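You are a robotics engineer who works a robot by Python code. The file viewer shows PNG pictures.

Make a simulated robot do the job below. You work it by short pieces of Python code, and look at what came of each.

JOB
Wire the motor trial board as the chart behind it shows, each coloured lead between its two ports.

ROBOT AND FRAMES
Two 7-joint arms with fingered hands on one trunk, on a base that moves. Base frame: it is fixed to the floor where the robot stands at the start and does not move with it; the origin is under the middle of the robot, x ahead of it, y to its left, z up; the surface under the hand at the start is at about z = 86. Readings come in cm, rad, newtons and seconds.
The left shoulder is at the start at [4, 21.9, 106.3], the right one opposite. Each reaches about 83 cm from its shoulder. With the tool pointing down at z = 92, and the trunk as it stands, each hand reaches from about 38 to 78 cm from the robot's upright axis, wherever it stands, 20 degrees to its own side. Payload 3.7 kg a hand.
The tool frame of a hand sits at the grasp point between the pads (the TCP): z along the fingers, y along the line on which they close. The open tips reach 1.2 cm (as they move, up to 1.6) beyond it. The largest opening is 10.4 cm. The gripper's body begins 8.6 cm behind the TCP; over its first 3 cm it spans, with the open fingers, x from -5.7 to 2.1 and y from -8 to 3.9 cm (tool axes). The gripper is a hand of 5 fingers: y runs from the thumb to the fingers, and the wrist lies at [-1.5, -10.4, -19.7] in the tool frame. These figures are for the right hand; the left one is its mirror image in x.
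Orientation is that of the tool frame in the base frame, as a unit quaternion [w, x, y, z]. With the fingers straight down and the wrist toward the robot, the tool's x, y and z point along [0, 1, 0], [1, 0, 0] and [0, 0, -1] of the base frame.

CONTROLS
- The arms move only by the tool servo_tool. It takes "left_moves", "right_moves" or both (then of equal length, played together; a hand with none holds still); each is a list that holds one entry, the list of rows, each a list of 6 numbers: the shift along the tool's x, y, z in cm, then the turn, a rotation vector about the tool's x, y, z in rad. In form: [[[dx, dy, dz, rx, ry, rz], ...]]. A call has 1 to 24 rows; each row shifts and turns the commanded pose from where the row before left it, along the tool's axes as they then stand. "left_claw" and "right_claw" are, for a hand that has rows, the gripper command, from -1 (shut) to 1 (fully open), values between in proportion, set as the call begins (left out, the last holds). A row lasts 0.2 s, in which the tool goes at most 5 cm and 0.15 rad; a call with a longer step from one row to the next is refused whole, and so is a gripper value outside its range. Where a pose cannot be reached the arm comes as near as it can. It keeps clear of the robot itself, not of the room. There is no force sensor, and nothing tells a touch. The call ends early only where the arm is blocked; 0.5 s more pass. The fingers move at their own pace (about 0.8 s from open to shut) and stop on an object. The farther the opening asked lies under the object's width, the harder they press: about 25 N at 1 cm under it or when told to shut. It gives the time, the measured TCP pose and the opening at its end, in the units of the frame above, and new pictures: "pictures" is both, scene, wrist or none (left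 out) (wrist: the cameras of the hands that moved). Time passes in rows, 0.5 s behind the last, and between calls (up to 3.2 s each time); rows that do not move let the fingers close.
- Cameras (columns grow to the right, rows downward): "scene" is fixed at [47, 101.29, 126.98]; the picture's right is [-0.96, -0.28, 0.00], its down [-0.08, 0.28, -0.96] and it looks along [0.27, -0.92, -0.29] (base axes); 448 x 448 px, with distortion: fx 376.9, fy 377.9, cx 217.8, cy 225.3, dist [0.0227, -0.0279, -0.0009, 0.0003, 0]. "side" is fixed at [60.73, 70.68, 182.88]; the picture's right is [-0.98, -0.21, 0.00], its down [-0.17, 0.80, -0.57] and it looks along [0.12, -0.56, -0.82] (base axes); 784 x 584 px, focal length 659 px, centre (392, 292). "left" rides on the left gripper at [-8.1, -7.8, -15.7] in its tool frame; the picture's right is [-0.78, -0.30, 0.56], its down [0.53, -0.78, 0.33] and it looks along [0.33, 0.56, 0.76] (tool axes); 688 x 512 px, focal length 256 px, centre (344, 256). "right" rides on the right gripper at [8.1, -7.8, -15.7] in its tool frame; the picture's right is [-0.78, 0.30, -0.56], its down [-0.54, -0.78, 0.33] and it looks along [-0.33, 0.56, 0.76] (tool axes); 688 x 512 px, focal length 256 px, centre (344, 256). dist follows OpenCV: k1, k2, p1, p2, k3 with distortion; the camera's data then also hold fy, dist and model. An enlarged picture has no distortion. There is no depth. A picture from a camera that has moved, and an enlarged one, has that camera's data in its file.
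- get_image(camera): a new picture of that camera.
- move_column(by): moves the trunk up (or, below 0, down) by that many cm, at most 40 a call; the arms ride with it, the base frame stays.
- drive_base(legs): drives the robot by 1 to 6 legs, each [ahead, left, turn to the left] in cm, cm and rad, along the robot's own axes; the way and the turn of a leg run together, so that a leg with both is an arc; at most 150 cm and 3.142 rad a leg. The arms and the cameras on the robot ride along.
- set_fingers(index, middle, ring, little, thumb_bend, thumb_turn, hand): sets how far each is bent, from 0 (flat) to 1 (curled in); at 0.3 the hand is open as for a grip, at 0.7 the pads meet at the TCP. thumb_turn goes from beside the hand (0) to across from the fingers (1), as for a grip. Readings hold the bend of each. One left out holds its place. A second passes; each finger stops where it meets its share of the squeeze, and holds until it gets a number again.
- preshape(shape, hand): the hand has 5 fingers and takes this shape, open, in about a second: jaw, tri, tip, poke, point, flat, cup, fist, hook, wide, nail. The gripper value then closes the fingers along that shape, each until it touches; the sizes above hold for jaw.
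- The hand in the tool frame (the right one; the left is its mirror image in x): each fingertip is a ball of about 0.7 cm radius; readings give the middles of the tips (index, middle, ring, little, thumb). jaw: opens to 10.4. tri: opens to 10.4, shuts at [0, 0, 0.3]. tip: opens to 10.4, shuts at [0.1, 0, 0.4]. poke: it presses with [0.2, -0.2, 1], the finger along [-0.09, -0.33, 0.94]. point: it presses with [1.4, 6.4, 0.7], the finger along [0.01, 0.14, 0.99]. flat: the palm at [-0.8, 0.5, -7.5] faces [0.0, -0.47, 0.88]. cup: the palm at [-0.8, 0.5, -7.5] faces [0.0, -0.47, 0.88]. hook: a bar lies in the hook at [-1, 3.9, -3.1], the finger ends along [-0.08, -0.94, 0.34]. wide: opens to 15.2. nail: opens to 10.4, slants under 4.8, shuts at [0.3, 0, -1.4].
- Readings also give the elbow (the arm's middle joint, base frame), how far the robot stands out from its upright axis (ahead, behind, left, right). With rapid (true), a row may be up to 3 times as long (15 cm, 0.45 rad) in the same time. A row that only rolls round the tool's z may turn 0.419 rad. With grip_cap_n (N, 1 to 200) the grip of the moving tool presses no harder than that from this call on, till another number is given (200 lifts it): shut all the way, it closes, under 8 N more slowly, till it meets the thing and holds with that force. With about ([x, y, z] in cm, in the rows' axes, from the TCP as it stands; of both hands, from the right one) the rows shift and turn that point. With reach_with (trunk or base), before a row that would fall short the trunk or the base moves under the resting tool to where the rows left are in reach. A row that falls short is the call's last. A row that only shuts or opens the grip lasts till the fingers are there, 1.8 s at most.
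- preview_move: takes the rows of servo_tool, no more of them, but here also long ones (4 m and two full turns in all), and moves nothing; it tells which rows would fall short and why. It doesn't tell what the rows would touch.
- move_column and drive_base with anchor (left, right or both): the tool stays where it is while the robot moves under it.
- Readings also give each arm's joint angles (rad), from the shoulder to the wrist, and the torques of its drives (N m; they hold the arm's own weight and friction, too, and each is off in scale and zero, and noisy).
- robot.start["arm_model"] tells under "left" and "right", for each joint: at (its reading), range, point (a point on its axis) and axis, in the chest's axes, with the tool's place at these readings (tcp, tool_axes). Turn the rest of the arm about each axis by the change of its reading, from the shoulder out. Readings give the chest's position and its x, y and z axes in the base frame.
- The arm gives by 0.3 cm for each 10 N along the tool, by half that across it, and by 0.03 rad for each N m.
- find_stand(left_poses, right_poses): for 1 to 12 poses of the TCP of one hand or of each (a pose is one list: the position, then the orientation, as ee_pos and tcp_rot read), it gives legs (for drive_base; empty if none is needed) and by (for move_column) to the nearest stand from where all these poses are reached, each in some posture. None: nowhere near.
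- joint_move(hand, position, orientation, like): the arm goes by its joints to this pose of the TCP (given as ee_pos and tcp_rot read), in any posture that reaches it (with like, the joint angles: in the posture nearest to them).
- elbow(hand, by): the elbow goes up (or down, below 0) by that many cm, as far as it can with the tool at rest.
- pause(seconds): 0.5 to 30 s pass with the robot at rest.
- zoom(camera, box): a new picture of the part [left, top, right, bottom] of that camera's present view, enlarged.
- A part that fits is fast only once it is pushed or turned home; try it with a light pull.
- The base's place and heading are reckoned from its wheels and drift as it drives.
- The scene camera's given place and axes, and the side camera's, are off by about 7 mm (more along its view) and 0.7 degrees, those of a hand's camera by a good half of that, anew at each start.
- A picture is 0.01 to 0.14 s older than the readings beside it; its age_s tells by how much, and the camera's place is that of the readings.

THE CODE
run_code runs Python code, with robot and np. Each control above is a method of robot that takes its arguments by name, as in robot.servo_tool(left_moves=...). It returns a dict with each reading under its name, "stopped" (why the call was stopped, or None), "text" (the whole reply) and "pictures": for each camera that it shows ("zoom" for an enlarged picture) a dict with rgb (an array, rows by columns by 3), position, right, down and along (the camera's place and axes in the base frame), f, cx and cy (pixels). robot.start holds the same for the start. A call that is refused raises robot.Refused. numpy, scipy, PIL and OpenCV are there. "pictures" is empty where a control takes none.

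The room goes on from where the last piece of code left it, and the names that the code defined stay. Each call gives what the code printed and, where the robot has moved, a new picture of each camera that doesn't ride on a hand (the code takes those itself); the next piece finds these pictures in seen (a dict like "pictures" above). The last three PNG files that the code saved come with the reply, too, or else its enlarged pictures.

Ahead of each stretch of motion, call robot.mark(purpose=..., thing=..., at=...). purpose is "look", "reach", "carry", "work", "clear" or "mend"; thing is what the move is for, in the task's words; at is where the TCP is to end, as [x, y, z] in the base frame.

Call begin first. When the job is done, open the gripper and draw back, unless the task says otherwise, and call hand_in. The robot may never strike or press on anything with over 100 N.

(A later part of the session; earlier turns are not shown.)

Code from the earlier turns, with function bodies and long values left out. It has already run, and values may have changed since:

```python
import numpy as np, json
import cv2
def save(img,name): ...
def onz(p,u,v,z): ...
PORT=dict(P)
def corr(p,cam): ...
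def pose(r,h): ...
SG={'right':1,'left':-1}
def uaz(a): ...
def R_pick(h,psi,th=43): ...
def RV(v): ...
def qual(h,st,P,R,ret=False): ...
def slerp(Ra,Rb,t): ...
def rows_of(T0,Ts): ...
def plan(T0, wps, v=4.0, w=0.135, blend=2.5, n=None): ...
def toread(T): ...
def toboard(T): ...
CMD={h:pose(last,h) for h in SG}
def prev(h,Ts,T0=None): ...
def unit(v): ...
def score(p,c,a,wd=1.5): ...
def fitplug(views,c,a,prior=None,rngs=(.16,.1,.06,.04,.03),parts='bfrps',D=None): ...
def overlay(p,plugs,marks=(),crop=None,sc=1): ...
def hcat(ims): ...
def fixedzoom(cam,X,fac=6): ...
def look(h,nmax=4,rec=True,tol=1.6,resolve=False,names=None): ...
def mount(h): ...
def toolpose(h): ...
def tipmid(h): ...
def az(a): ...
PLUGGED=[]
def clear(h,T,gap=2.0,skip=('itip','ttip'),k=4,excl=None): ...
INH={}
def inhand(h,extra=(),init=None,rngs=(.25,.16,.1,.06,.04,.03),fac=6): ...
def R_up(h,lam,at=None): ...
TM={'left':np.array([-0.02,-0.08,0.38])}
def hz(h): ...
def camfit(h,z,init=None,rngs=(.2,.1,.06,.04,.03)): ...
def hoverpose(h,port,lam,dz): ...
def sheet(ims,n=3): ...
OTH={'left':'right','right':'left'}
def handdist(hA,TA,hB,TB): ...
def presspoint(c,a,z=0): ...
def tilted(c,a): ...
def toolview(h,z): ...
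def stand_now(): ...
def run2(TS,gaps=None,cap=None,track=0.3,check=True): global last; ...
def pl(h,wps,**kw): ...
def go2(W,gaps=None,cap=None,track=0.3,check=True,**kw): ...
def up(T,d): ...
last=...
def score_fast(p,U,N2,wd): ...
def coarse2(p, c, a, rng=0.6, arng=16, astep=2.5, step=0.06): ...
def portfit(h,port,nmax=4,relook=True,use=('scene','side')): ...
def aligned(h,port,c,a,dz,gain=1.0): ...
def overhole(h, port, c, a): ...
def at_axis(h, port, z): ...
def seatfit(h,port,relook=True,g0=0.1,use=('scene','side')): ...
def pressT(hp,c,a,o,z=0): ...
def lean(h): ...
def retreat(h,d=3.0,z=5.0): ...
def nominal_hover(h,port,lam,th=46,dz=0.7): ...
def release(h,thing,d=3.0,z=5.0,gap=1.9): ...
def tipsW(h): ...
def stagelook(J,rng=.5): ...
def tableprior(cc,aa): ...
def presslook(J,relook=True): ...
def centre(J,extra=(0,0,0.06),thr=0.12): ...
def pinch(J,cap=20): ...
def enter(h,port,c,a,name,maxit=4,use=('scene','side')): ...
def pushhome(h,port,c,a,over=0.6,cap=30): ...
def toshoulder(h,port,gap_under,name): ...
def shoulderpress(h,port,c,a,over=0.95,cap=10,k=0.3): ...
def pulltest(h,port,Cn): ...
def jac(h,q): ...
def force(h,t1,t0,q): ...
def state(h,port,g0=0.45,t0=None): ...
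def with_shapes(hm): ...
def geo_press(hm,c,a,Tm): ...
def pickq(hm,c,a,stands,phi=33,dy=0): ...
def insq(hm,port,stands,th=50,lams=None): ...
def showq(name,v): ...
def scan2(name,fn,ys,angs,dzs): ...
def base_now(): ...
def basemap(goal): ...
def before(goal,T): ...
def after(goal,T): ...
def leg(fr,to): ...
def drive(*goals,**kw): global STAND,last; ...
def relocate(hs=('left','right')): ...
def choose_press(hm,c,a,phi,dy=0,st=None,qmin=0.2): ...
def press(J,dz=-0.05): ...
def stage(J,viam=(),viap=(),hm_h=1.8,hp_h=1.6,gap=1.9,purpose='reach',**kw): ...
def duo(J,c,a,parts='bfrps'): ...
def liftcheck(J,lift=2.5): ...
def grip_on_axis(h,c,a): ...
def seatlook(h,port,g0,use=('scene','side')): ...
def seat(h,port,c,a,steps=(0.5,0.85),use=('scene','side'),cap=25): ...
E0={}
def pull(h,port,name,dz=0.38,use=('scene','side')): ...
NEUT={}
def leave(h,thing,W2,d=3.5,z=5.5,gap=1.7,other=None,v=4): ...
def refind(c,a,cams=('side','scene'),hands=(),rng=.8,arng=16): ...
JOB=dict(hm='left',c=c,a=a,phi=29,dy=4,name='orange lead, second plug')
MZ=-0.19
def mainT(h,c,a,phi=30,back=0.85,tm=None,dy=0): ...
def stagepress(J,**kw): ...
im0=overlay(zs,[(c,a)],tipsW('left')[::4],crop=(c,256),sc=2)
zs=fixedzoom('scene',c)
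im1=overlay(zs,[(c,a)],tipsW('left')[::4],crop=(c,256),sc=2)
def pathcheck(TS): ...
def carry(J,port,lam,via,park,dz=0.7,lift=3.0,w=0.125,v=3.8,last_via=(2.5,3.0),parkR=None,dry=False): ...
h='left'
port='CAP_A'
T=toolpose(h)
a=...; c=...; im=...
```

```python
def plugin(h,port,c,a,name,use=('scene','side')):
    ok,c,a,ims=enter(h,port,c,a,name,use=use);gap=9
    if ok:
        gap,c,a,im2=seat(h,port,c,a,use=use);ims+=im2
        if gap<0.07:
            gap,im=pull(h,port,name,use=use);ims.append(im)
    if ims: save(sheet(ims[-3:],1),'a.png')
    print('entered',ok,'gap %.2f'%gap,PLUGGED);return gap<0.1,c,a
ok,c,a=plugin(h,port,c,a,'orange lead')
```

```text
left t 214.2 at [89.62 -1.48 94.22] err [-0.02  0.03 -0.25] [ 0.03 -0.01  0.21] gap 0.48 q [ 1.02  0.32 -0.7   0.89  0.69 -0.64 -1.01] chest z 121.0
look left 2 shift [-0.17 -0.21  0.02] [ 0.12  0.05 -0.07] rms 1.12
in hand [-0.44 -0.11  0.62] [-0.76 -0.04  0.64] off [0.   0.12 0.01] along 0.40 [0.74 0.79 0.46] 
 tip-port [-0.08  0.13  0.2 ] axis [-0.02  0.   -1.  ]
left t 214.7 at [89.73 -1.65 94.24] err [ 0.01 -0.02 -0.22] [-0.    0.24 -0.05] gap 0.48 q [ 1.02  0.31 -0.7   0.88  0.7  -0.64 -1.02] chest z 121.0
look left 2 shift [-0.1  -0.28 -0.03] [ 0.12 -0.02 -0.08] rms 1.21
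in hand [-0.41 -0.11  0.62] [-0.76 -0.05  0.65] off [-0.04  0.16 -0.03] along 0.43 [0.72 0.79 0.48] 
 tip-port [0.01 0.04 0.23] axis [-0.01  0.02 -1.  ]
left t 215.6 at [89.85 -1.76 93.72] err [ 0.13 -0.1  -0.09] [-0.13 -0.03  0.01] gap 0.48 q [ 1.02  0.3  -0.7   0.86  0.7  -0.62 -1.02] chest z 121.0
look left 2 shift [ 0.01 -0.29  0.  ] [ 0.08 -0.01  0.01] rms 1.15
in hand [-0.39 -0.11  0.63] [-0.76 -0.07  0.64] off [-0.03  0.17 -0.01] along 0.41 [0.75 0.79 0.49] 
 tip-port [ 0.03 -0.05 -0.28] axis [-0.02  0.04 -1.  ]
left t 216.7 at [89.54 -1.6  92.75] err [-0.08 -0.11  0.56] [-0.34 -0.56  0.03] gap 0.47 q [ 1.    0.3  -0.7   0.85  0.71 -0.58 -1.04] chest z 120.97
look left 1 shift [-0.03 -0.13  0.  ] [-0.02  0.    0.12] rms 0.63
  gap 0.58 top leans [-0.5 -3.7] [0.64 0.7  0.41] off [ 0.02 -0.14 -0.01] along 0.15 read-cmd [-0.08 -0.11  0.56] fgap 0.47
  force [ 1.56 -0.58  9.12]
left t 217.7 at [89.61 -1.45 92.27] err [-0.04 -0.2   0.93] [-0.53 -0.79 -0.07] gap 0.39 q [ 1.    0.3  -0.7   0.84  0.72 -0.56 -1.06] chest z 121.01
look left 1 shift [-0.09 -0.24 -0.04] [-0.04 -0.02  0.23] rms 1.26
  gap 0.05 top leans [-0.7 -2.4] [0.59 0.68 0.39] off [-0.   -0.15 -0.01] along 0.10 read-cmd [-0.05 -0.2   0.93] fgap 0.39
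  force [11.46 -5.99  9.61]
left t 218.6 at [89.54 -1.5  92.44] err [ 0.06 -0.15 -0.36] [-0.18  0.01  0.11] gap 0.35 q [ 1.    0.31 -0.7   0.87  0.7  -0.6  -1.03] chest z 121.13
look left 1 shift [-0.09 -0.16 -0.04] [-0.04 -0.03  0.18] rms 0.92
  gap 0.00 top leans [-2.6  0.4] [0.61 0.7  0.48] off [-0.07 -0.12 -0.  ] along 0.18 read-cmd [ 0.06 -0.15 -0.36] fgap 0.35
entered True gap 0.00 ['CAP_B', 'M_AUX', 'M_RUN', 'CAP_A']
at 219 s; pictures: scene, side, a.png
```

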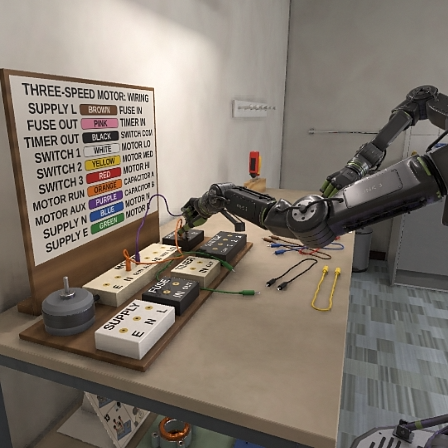

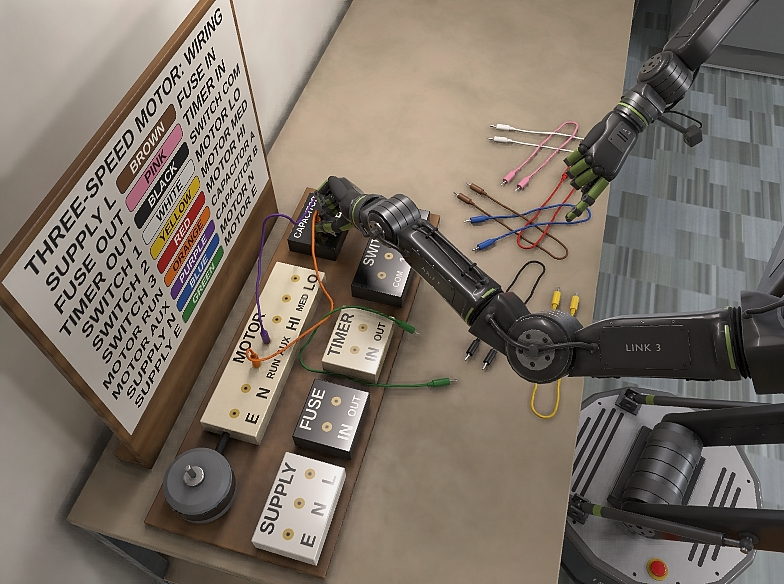

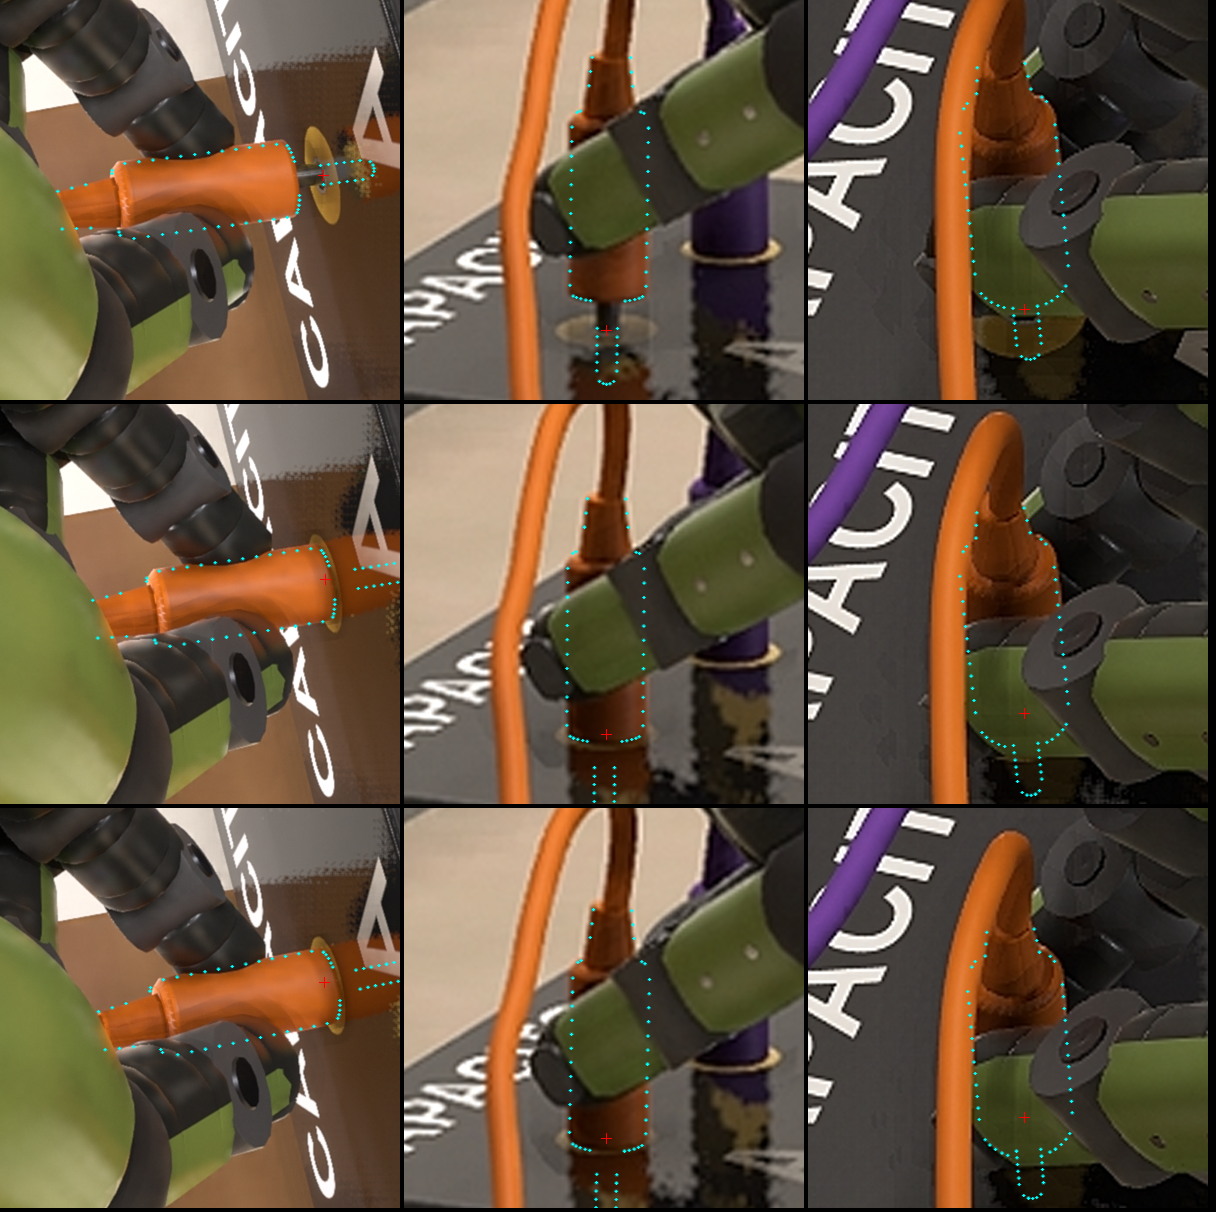

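```python
X=np.array([76,19,88.])
zd=fixedzoom('side',X,3);zs=fixedzoom('scene',X,3)
save(hcat([zd['rgb'],cv2.resize(zs['rgb'],None,fx=1.6,fy=1.6)]),'a.png')
S_=corr(robot.get_image(camera='side')['pictures']['side'],'side')
g=[onz(S_,u,v,86.4) for u,v in((440,382),(456,380),(407,329),(419,334))];print(np.round(g,1),az(g[1]-g[0]),az(g[3]-g[2]))
G2=refind(g[0],unit(g[1]-g[0]));G1=refind(g[2],unit(g[3]-g[2]));save(sheet([G2[2],G1[2]],1),'b.png')
```

```text
[[63.5 21.7 86.4]
 [61.  20.8 86.4]
 [70.6 13.1 86.4]
 [68.5 13.6 86.4]] -160.18453190875567 165.87389087217738
plug [63.36 21.76 86.4 ] -155.4 -0.07 [0.89 1.  ]
plug [70.73 12.74 86.38] 156.8 0.0 [0.57 0.  ]
at 219 s; pictures: a.png, b.png
```

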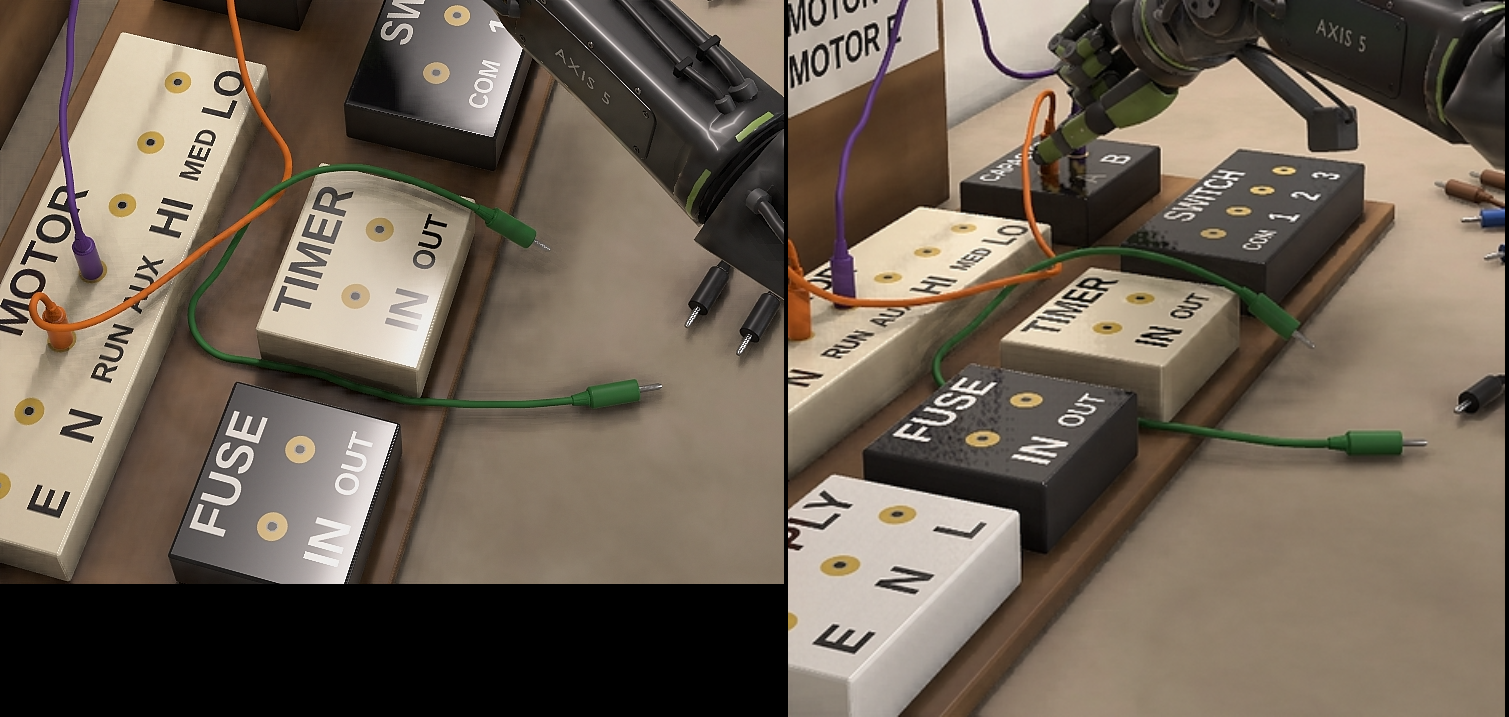

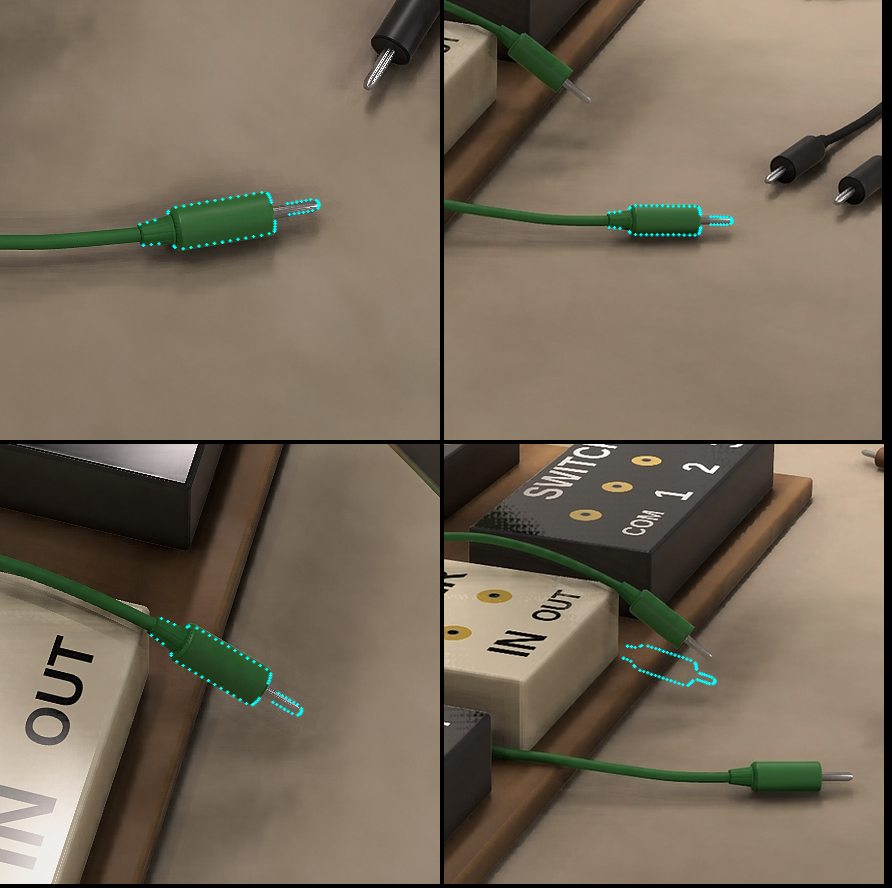

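```python
def seat(h,port,c,a,steps=(0.5,0.85),use=('scene','side'),cap=25):
    P_=PORT[port];rem=(c+1.35*a-P_)[2];C=toboard(CMD[h]);E0[h]=toboard(pose(last,h))[0]-C[0];ims=[]
    d=(P_-grip_on_axis(h,c,a))*[1,1,0];t0=np.array(last[h+'_joint torques']);ff=-C[1][:,1]*[1,1,0]*0.12
    run2({h:[toread(up(C,d*f+ff*k+[0,0,-z])) for f,k,z in((.7,0,(rem-.45)*.6),(1,.3,rem-.35),(1,1,rem+steps[0]))]},cap=cap,track=0,check=False)
    gap,c,a,im=seatlook(h,port,0.4,use);ims.append(im);print('  force',force(h,last[h+'_joint torques'],t0,np.array(last[h+'_joint angles'])))
    for s in steps[1:]:
        if gap<0.07: break
        hg=(grip_on_axis(h,c,a)-P_)[2]+0.5;d=np.clip(a*[1,1,0]*hg*1.4,-.3,.3)+ff*.5;C=toboard(CMD[h])
        run2({h:[toread(up(C,d*.8+[0,0,-s*.45])),toread(up(C,d+[0,0,-s]))]},track=0,check=False)
        gap,c,a,im=seatlook(h,port,0.1,use);ims.append(im);print('  force',force(h,last[h+'_joint torques'],t0,np.array(last[h+'_joint angles'])))
    return gap,c,a,ims
def leave_rows(h,d=3.5,z=5.5):
    N=NEUT[h];l=lean(h);return [up(N,l*d+[0,0,.7]),up(N,l*(d+3)+[0,0,z])]
def leave_stage(J,thing,viam=(),viap=(),gap=1.8,hl=None,delay=0,dry=False):
    # let go with the main hand and go on in one path to the next plug
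    hm=J['hm'];hp=OTH[hm];Tm=mainT(hm,J['c'],J['a'],J['phi'],dy=J['dy']);Tp=pressT(hp,J['c'],J['a'],J['po']);N=NEUT[hm]
    W=leave_rows(hm);W+=[(np.array(p,float),slerp(N[1],Tm[1],f)) for p,f in viam]+[up(Tm,6),up(Tm,1.8)]
    A_=[toread(N)]+plan(toread(N),[toread(w) for w in W],v=4,blend=1.3)
    Rp=toboard(CMD[hp])[1];Wp=[(np.array(p,float),slerp(Rp,Tp[1],f)) for p,f in viap]+[up(Tp,-Tp[1][:,1]*[1,1,0]*2+[0,0,7]),up(Tp,1.6)]
    n=max(len(pl(hp,Wp)),len(A_)-delay);B_=[CMD[hp]]*delay+pl(hp,Wp,n=n)
    TS={hm:A_,hp:B_};d,e=pathcheck(TS)
    if dry or d[0]<1.5 or d[1]<0.6: print('not run');return False
    n=max(len(A_),len(B_));TS={k:v+[v[-1]]*(n-len(v)) for k,v in TS.items()}
    t=robot.preview_move(**{k+'_moves':[rows_of(CMD[k],v if n<=24 else v[::-2][::-1])] for k,v in TS.items()})['text']
    if not t.startswith('every'): print('PREVIEW',t);return False
    robot.mark(purpose='reach',thing=J['name'],at=Tm[0].tolist())
    if not run2(TS,gaps={hm:gap},cap=20,check=False): return False
    return stagelook(J)
def goodstage(J):
    hm=J['hm'];cm,am,im_=J['fit'][hm]
    ok=np.linalg.norm(cm-J['c'])<0.45 and unit(am*[1,1,0])@unit(J['a']*[1,1,0])>0.99 and im_[0]>0.4
    if not ok: print('look first')
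    return ok
def presson(J):
    im=cv2.imread('a.png')[...,::-1];press(J);save(sheet([im,cv2.imread('a.png')[...,::-1]],1),'a.png')
c,a=G2[:2];JOB=dict(hm='left',c=c,a=a,phi=32,dy=0,name='green lead')
JOB['po']=choose_press('left',c,a,32);print(clear('left',mainT('left',c,a,32),1.8))
if leave_stage(JOB,'orange lead',viam=[((72,10,101),0.5)],delay=4) and goodstage(JOB): presson(JOB)
```

```text
main q 0.81 [(np.float64(0.99), (75, -12, -30), np.float64(0.3), np.float64(0.69)), (np.float64(0.94), (60, -12, -15), np.float64(0.28), np.float64(0.72)), (np.float64(0.94), (60, -12, -30), np.float64(0.28), np.float64(0.7)), (np.float64(0.89), (45, -12, 0), np.float64(0.29), np.float64(0.71))]
[(0.08, 'lMCP', 'TIM_OUT'), (1.09, 'lPIP', 'board'), (1.12, 'palm', 'TIM_OUT'), (1.31, 'rMCP', 'TIM_OUT')]
  hands apart min [7.9 1.7] at [15 15] room {'left': ((-0.11, 'itip', 'plug CAP_A'), 0), 'right': ((2.83, 'tIP', 'table'), 15)}
left t 223.0 at [63.98 22.37 88.89] err [ 0.16  0.18 -0.1 ] [-0.01 -0.12 -0.01] gap 2.07 q [ 0.5   0.81 -0.16  1.23  1.61 -1.63 -0.63] chest z 120.87
right t 223.0 at [61.09 14.76 88.09] err [-0.19  0.22 -0.04] [0.09 0.02 0.14] gap 9.58 q [ 1.41 -0.14 -1.96  1.3  -2.33  0.28 -3.  ] chest z 120.87
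look right 2 shift [-0.02 -0.15  0.01] [-0.12 -0.01 -0.2 ] rms 0.78
look left 8 shift [ 0.03 -0.17  0.01] [-0.02 -0.05  0.04] rms 0.52
left [63.37 21.74 86.4 ] -155.3 [0.51]
right [63.43 21.83 86.4 ] -158.2 [0.46]
left t 224.3 at [63.68 22.37 87.21] err [ 0.05  0.15 -0.02] [ 0.08 -0.19  0.  ] gap 2.1 q [ 0.48  0.79 -0.17  1.21  1.6  -1.6  -0.66] chest z 120.87
right t 224.3 at [61.5  14.64 86.59] err [ 0.02 -0.03  0.16] [0.04 0.08 0.03] gap 0.0 q [ 1.38 -0.16 -1.98  1.25 -2.33  0.24 -3.01] chest z 120.87
look right 0 shift [0. 0. 0.] [0. 0. 0.] rms 0.00
look left 9 shift [ 0.05 -0.14 -0.04] [-0.01 -0.08  0.07] rms 0.45
plug [63.47 21.96 86.72] az -158.3 [0.73] | axis - tips [-0.07  0.13  0.07] along 0.40 yaw -2.9 presser [ 0.09 -0.2   0.7 ]
at 225 s; pictures: scene, side, a.png
```

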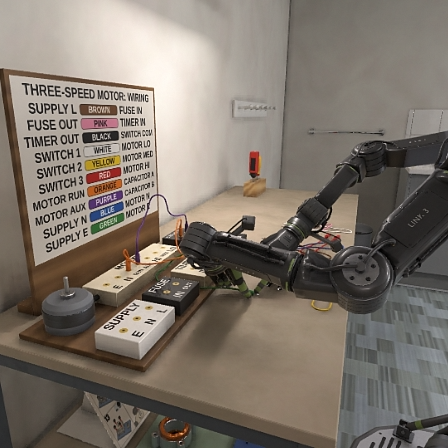

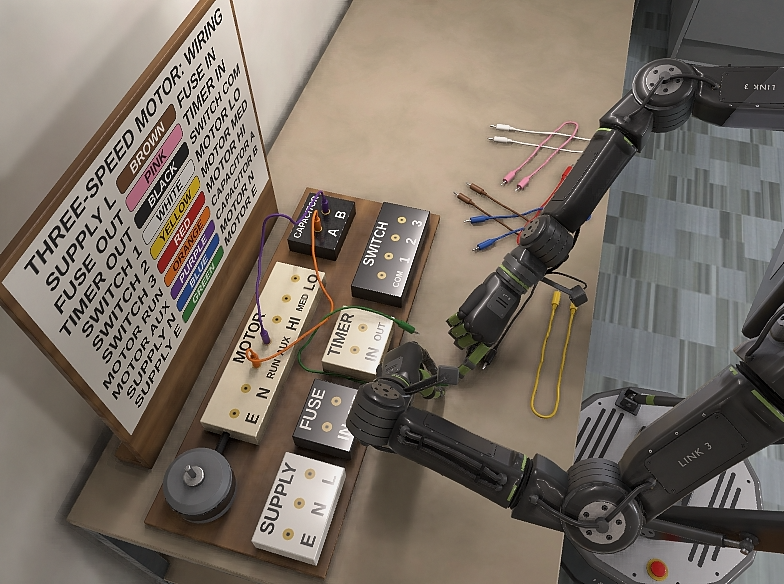

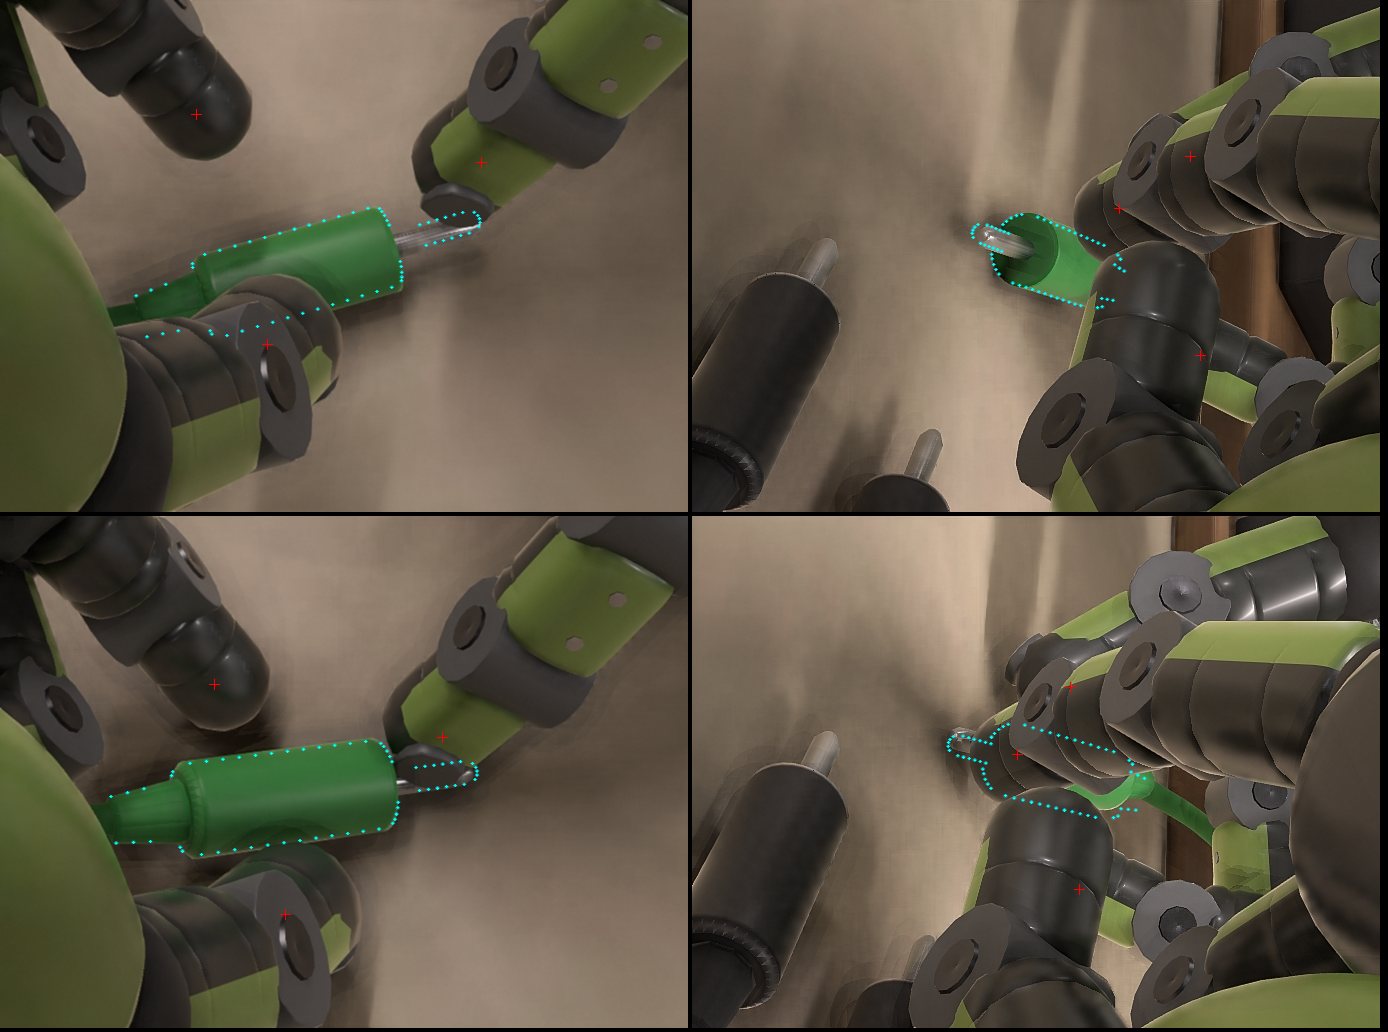

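```python
h='left'
pinch(JOB);ok,im=liftcheck(JOB);save(im,'a.png')
if ok:
    C=toboard(CMD[h]);Cp=toboard(CMD['right']);R1=RV(C[1][:,1]*np.radians(0))@C[1]
    W=[(np.array([61,24,97.]),C[1]),(np.array([57,27,116.]),C[1])]
    TS={h:pl(h,W,v=3.0),'right':pl('right',[up(Cp,[-10,-18,8])],v=3.2)};pathcheck(TS)
    robot.mark(purpose='mend',thing='green lead, drawn out from under the orange cord',at=W[-1][0].tolist())
    run2(TS)
    X=np.array([72,22,96.]);save(hcat([fixedzoom('side',X,2.2)['rgb'],cv2.resize(fixedzoom('scene',X,2)['rgb'],None,fx=1.6,fy=1.6),hz(h)['rgb']]),'b.png')
```

```text
left t 225.8 at [63.59 22.17 87.21] err [-0.04 -0.05 -0.02] [ 0.08 -0.19  0.  ] gap 0.82 q [ 0.47  0.79 -0.17  1.21  1.6  -1.6  -0.66] chest z 120.87
tips [-0.14  0.86  0.36] [ 0.01 -1.21  0.3 ] apart 2.08
left t 226.9 at [63.57 22.22 89.87] err [-0.06  0.    0.14] [ 0.19 -0.06  0.07] gap 0.64 q [ 0.48  0.81 -0.15  1.27  1.62 -1.63 -0.6 ] chest z 120.87
right t 226.9 at [61.12 12.83 90.4 ] err [-0.1  -0.09  0.17] [-0.15 -0.03 -0.16] gap 9.58 q [ 1.49 -0.09 -1.98  1.37 -2.28  0.27 -2.99] chest z 120.87
tips [-0.1   0.94  0.39] [ 0.12 -1.23  0.29] apart 2.18
t 226.9 c [-0.27 -0.12  0.32] a [-0.61 -0.09  0.78] theta 51.9 off-line 0.24 along 0.16 [0.69] tip px [518.53 189.48] gap 0.64
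  hands apart min [9.5 3.1] at [0 0] room {'left': ((3.28, 'lPIP', 'TIM_OUT'), 0), 'right': ((5.56, 'tIP', 'table'), 0)}
left t 230.8 at [ 56.56  27.17 116.  ] err [-0.11  0.02 -0.13] [ 0.13  0.08 -0.02] gap 0.61 q [ 0.76  1.24 -0.13  1.6   2.12 -1.82 -0.12] chest z 121.2
right t 230.8 at [51.1  -5.27 98.39] err [-0.21 -0.14  0.15] [-0.18 -0.03 -0.05] gap 9.58 q [ 1.83  0.53 -2.13  2.05 -2.39  0.2  -2.88] chest z 121.2
at 233 s; pictures: scene, side, a.png
```

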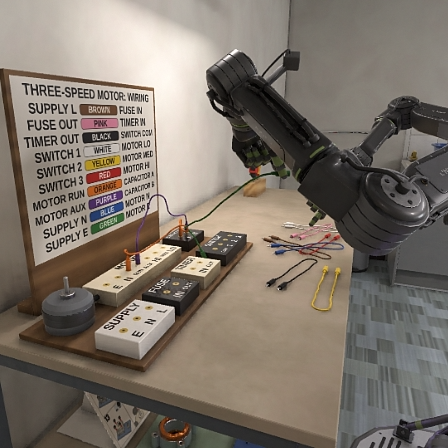

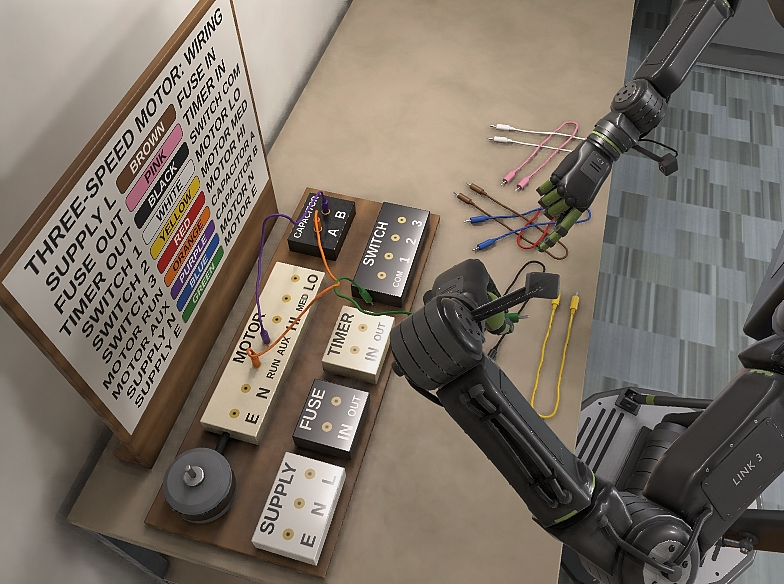

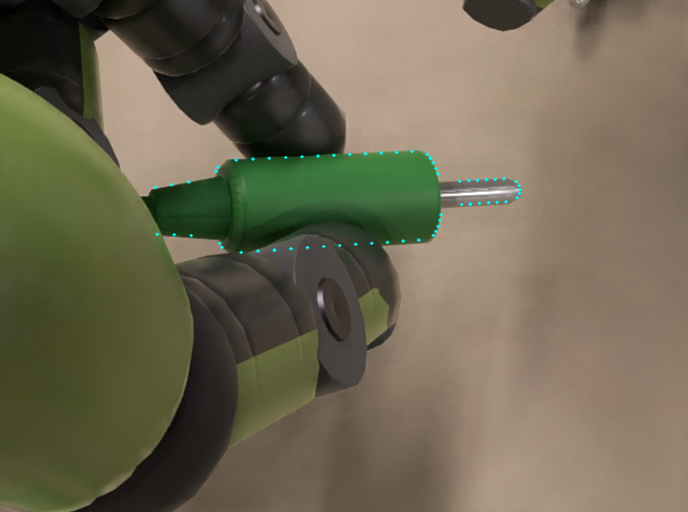

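```python
X=np.array([81,12,94.]);q,im=camfit('left',hz('left'),rngs=(.15,.08,.05,.03))
save(hcat([fixedzoom('side',X,5)['rgb'],cv2.resize(fixedzoom('scene',X,4)['rgb'],None,fx=1.4,fy=1.4),im]),'b.png')
```

```text
t 230.8 c [-0.15 -0.02  0.54] a [-0.52 -0.02  0.86] theta 59.0 off-line 0.06 along 0.22 [0.34] tip px [499.2  188.93] gap 0.61
at 239 s; pictures: none, as the robot has not moved
```

View /tmp/b.png

```text
The path /tmp/b.png does not exist. Please provide a valid path.
```

```python
import os; print(os.getcwd(),os.listdir('.')[:20])
save(hcat([fixedzoom('side',X,5)['rgb'],fixedzoom('scene',X,4)['rgb']]),'a.png');save(im,'c.png')
```

```text
/workdir/runs/start0 ['now.json', '.link', '.new', 'a.png', 'top.png', 'R0.png', '.mark', 'c.png', '.shown', 'printed.txt', 'pics', 'L0.png', 'b.png']
at 239 s; pictures: a.png, c.png
```

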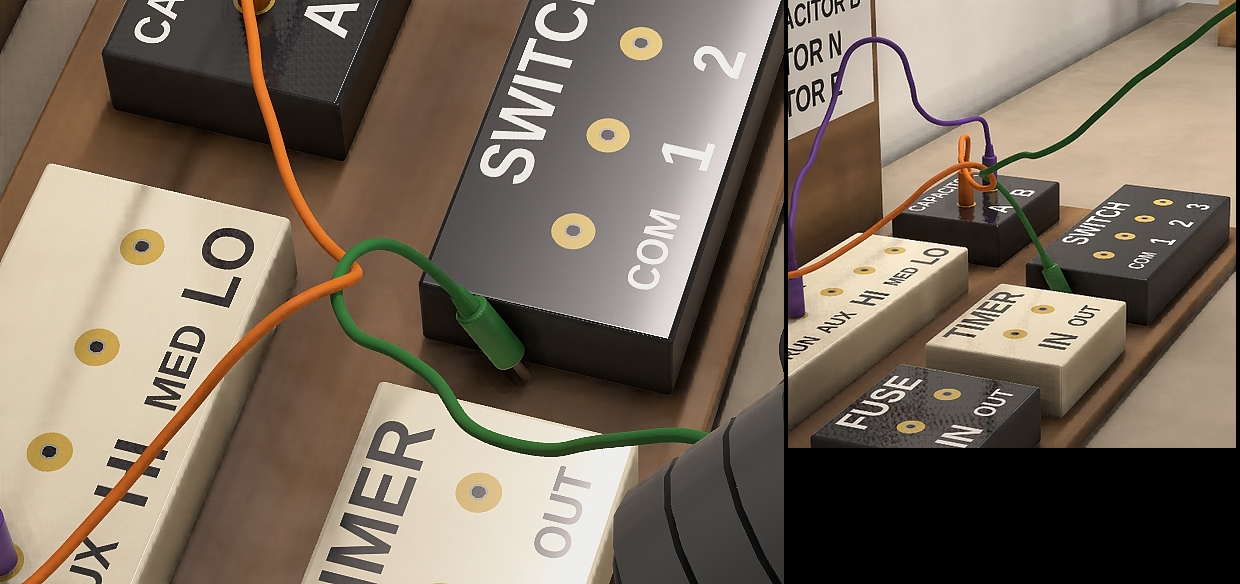

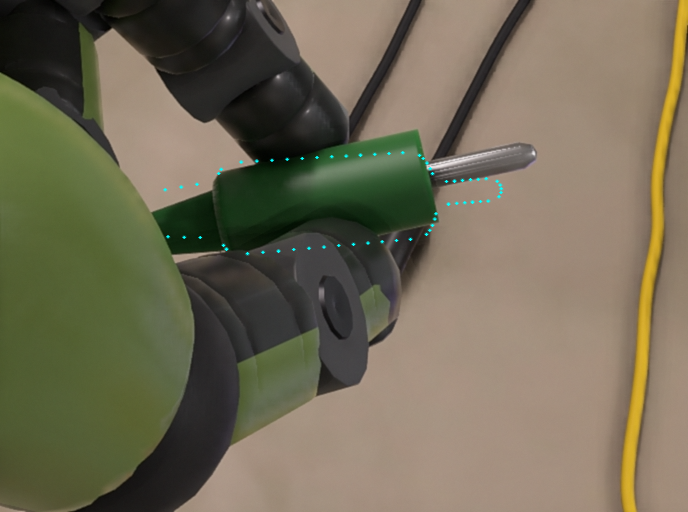

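```python
def hand_axis(h,th,ay=-0.05):
    t=np.radians(th);return unit(np.array([SG[h]*np.cos(t),ay,np.sin(t)]))
def refit_hand(h,ths=range(0,76,5),extra=(),along=None):
    z=hz(h);o,R=mount(h);q=dict(z);q['position']=o;q['right'],q['down'],q['along']=R.T;tm=tipmid(h);best=[]
    for th in ths:
        at=hand_axis(h,th);ct=np.array([tm[0],-0.1,tm[2]])+at*(0.3 if along is None else along)
        ct,at=coarse2(q,ct,at,.4,6,2,.05);ct,at,inl=fitplug([q],ct,at,prior=lambda cc,aa:[(cc[1]+0.1)/0.1,(aa[1]+.05)/0.07],rngs=(.08,.05,.03))
        best.append((score(q,ct,at),ct,at,inl))
    s,ct,at,inl=max(best,key=lambda b:b[0]);INH[h]=(ct,at);d=ct-tm
    print('in hand',ct,at,'theta %.1f'%np.degrees(np.arctan2(at[2],SG[h]*at[0])),'along %.2f'%(d@at),inl);return overlay(q,[(ct,at)])
im=refit_hand('left',range(10,61,10));save(im,'a.png')
st=stand_now()
for P_ in([45,28,127],[48,26,131],[40,32,122],[33,42,112],[36,58,106],[44,44,110]):
    print(P_,[(psi,['%.1f'%qual('left',st,np.array(P_,float),R_pick('left',psi,ph)) for ph in(30,10,-15,-40)]) for psi in(-155,-120,-90)])
```

```text
in hand [-0.29 -0.08  0.32] [-0.88 -0.09  0.47] theta 27.9 along 0.21 [0.69]
[45, 28, 127] [(-155, ['0.3', '0.4', '0.3', '0.1']), (-120, ['0.4', '0.4', '0.2', '-0.6']), (-90, ['0.2', '0.2', '-0.6', '-0.6'])]
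[48, 26, 131] [(-155, ['0.3', '0.4', '0.5', '0.2']), (-120, ['0.5', '0.5', '0.4', '-0.6']), (-90, ['0.4', '0.4', '-0.6', '0.1'])]
[40, 32, 122] [(-155, ['0.4', '0.4', '0.2', '-1.0']), (-120, ['0.3', '0.2', '0.0', '-1.0']), (-90, ['0.1', '0.1', '-1.0', '-1.0'])]
[33, 42, 112] [(-155, ['0.3', '0.3', '0.2', '-1.0']), (-120, ['0.3', '0.2', '-1.0', '-1.0']), (-90, ['0.2', '0.0', '-1.0', '-1.0'])]
[36, 58, 106] [(-155, ['0.3', '0.3', '0.3', '0.2']), (-120, ['0.3', '0.3', '0.4', '0.2']), (-90, ['0.3', '0.4', '0.3', '-1.0'])]
[44, 44, 110] [(-155, ['0.4', '0.4', '0.3', '0.1']), (-120, ['0.4', '0.4', '0.1', '-1.0']), (-90, ['0.4', '0.2', '-1.0', '-1.0'])]
at 239 s; pictures: a.png
```

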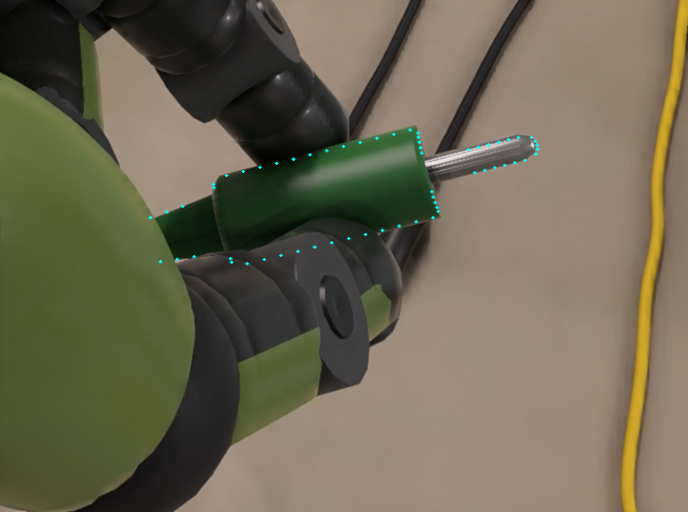

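```python
h='left';C=toboard(CMD[h]);W=[(np.array([50,36,109.]),C[1]),(np.array([41,44,106.]),C[1])]
robot.mark(purpose='mend',thing='green lead, drawn out from under the orange cord',at=W[-1][0].tolist())
run2({h:pl(h,W,v=2.6)})
im=refit_hand('left',range(10,51,10));X=np.array([72,22,92.])
save(hcat([fixedzoom('side',X,2.5)['rgb'],im]),'a.png')
```

```text
left t 242.7 at [ 40.56  44.02 106.05] err [-0.02 -0.04 -0.07] [ 0.09  0.05 -0.01] gap 0.72 q [-0.91  0.98  1.37  1.78  2.19 -2.   -0.59] chest z 120.9
in hand [-0.4  -0.28 -0.08] [-0.97 -0.1   0.24] theta 14.2 along 0.26 [0.72]
at 243 s; pictures: scene, side, a.png
```

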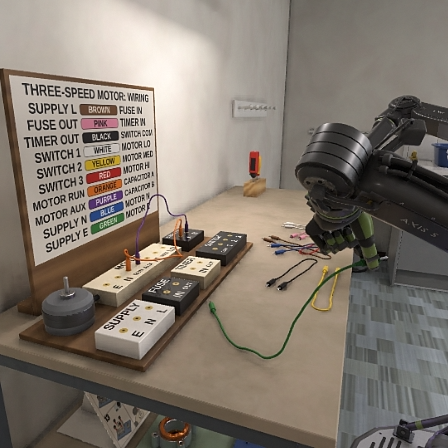

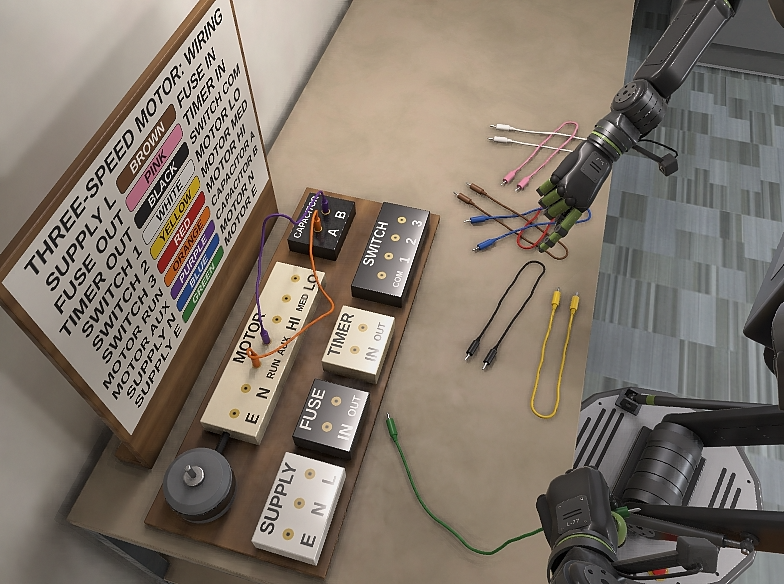

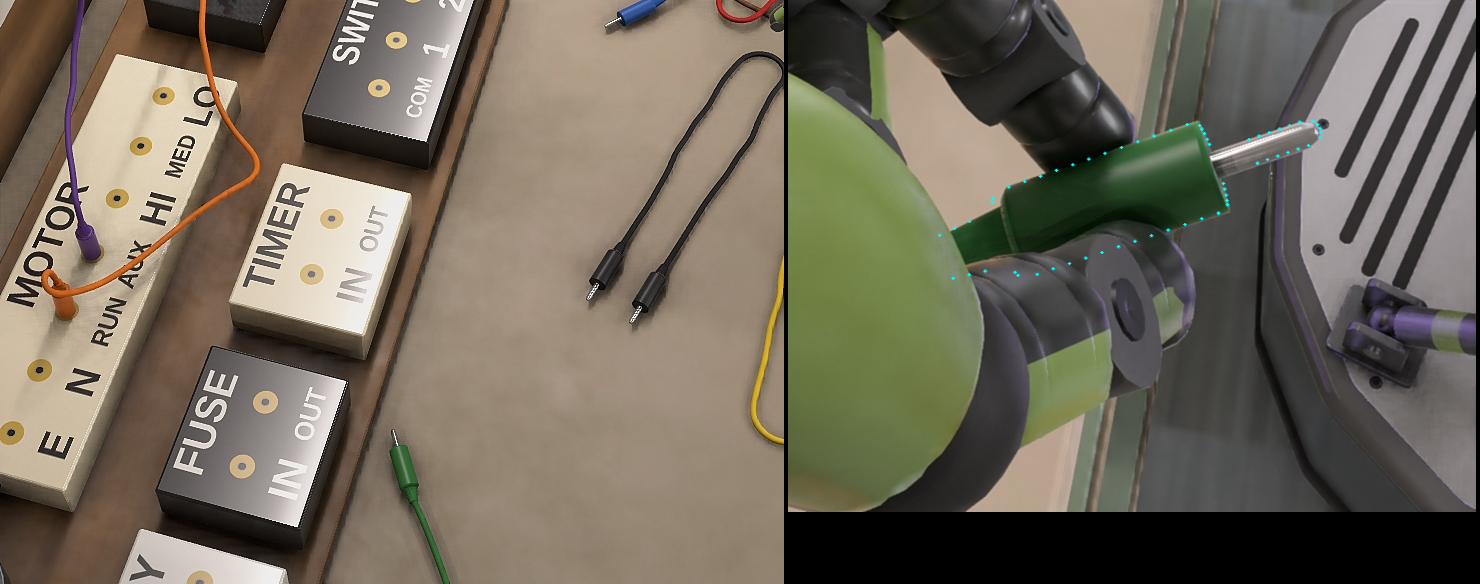

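```python
h='left';C=toboard(CMD[h]);W=[(np.array([40,35,120.5]),R_pick(h,-152,24))]
Ts=pl(h,W,v=2.8);print(prev(h,Ts)[:300])
robot.mark(purpose='mend',thing='green lead, loose end drawn clear of the board',at=W[-1][0].tolist())
run2({h:Ts})
im=refit_hand('left',range(-20,31,10));X=np.array([62,32,88.])
save(hcat([fixedzoom('side',X,2.5)['rgb'],im]),'a.png')
```

```text
every row is in reach
left fingertips at the last pose, as now bent (base frame): [[39.8, 34.2, 120.3], [42.3, 36.7, 125.7], [43.8, 37.8, 125.7], [44.8, 38.6, 125.6], [38.9, 36.1, 120.4]]
left t 245.0 at [ 39.55  34.96 120.66] err [-0.08 -0.1   0.04] [-0.19  0.26 -0.09] gap 0.62 q [-0.84  1.22  1.74  2.02  2.44 -1.92  0.01] chest z 121.07
in hand [-0.1   0.02  0.56] [-0.94 -0.15  0.29] theta 17.3 along 0.17 [0.66]
at 245 s; pictures: scene, side, a.png
```

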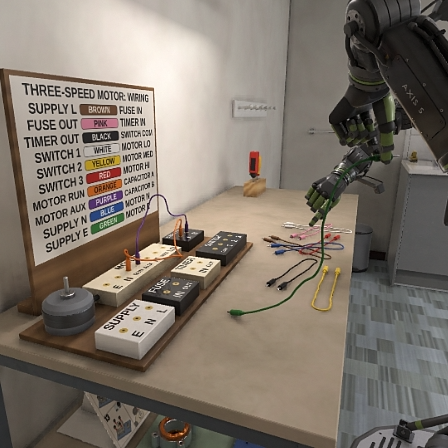

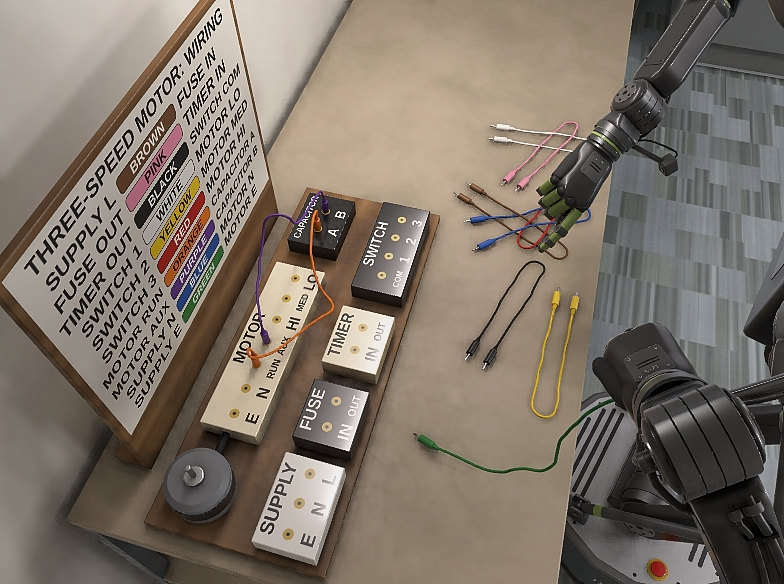

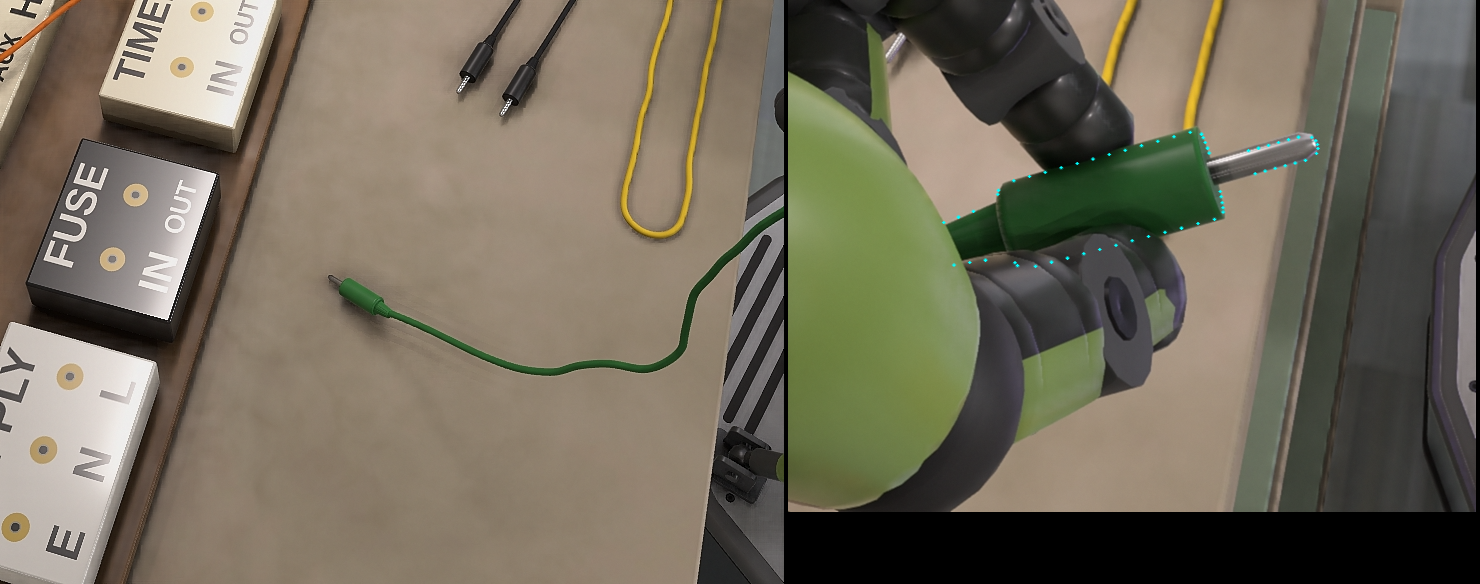

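```python
def theta_in(h): at=INH[h][1];return float(np.degrees(np.arctan2(at[2],SG[h]*at[0])))
def hoverpose(h,port,lam,dz,thr=(41,57)):
    ct,at=INH[h];th=theta_in(h);t2=np.radians(np.clip(th,*thr));k=np.sqrt(1-at[1]**2)
    R=R_up(h,lam,np.array([SG[h]*np.cos(t2)*k,at[1],np.sin(t2)*k]))
    return PORT[port]+[0,0,dz+0.15]-R@(ct+2.6*at),R
h='left';port='SUP_E'
INH[h]=(tipmid(h)+0.22*hand_axis(h,16,-.08),hand_axis(h,16,-.08))
C=toboard(CMD[h]);H=hoverpose(h,port,195,0.9)
W=[(np.array([45,23,128.]),slerp(C[1],H[1],0.08)),(np.array([57,28,125.]),slerp(C[1],H[1],0.4)),(np.array([68,40,110.]),slerp(C[1],H[1],0.8)),up(H,uaz(195)*2.5+[0,0,3.5]),H]
Ts=pl(h,W,v=3.3);print(len(Ts),prev(h,Ts)[:300]);pathcheck({h:Ts});print([round(qual(h,stand_now(),*w),2) for w in W])
```

```text
24 every row is in reach
left fingertips at the last pose, as now bent (base frame): [[80.5, 49.9, 94.1], [76.0, 50.2, 98.8], [76.5, 50.7, 100.5], [76.8, 51.1, 101.7], [80.0, 52.0, 94.2]]
  hands apart min [31.5 30.9] at [5 5] room {'left': ((2.65, 'ttip', 'SUP_L'), 23)}
[np.float64(0.43), np.float64(0.64), np.float64(0.71), np.float64(0.86), np.float64(0.65)]
at 245 s; pictures: scene, side
```

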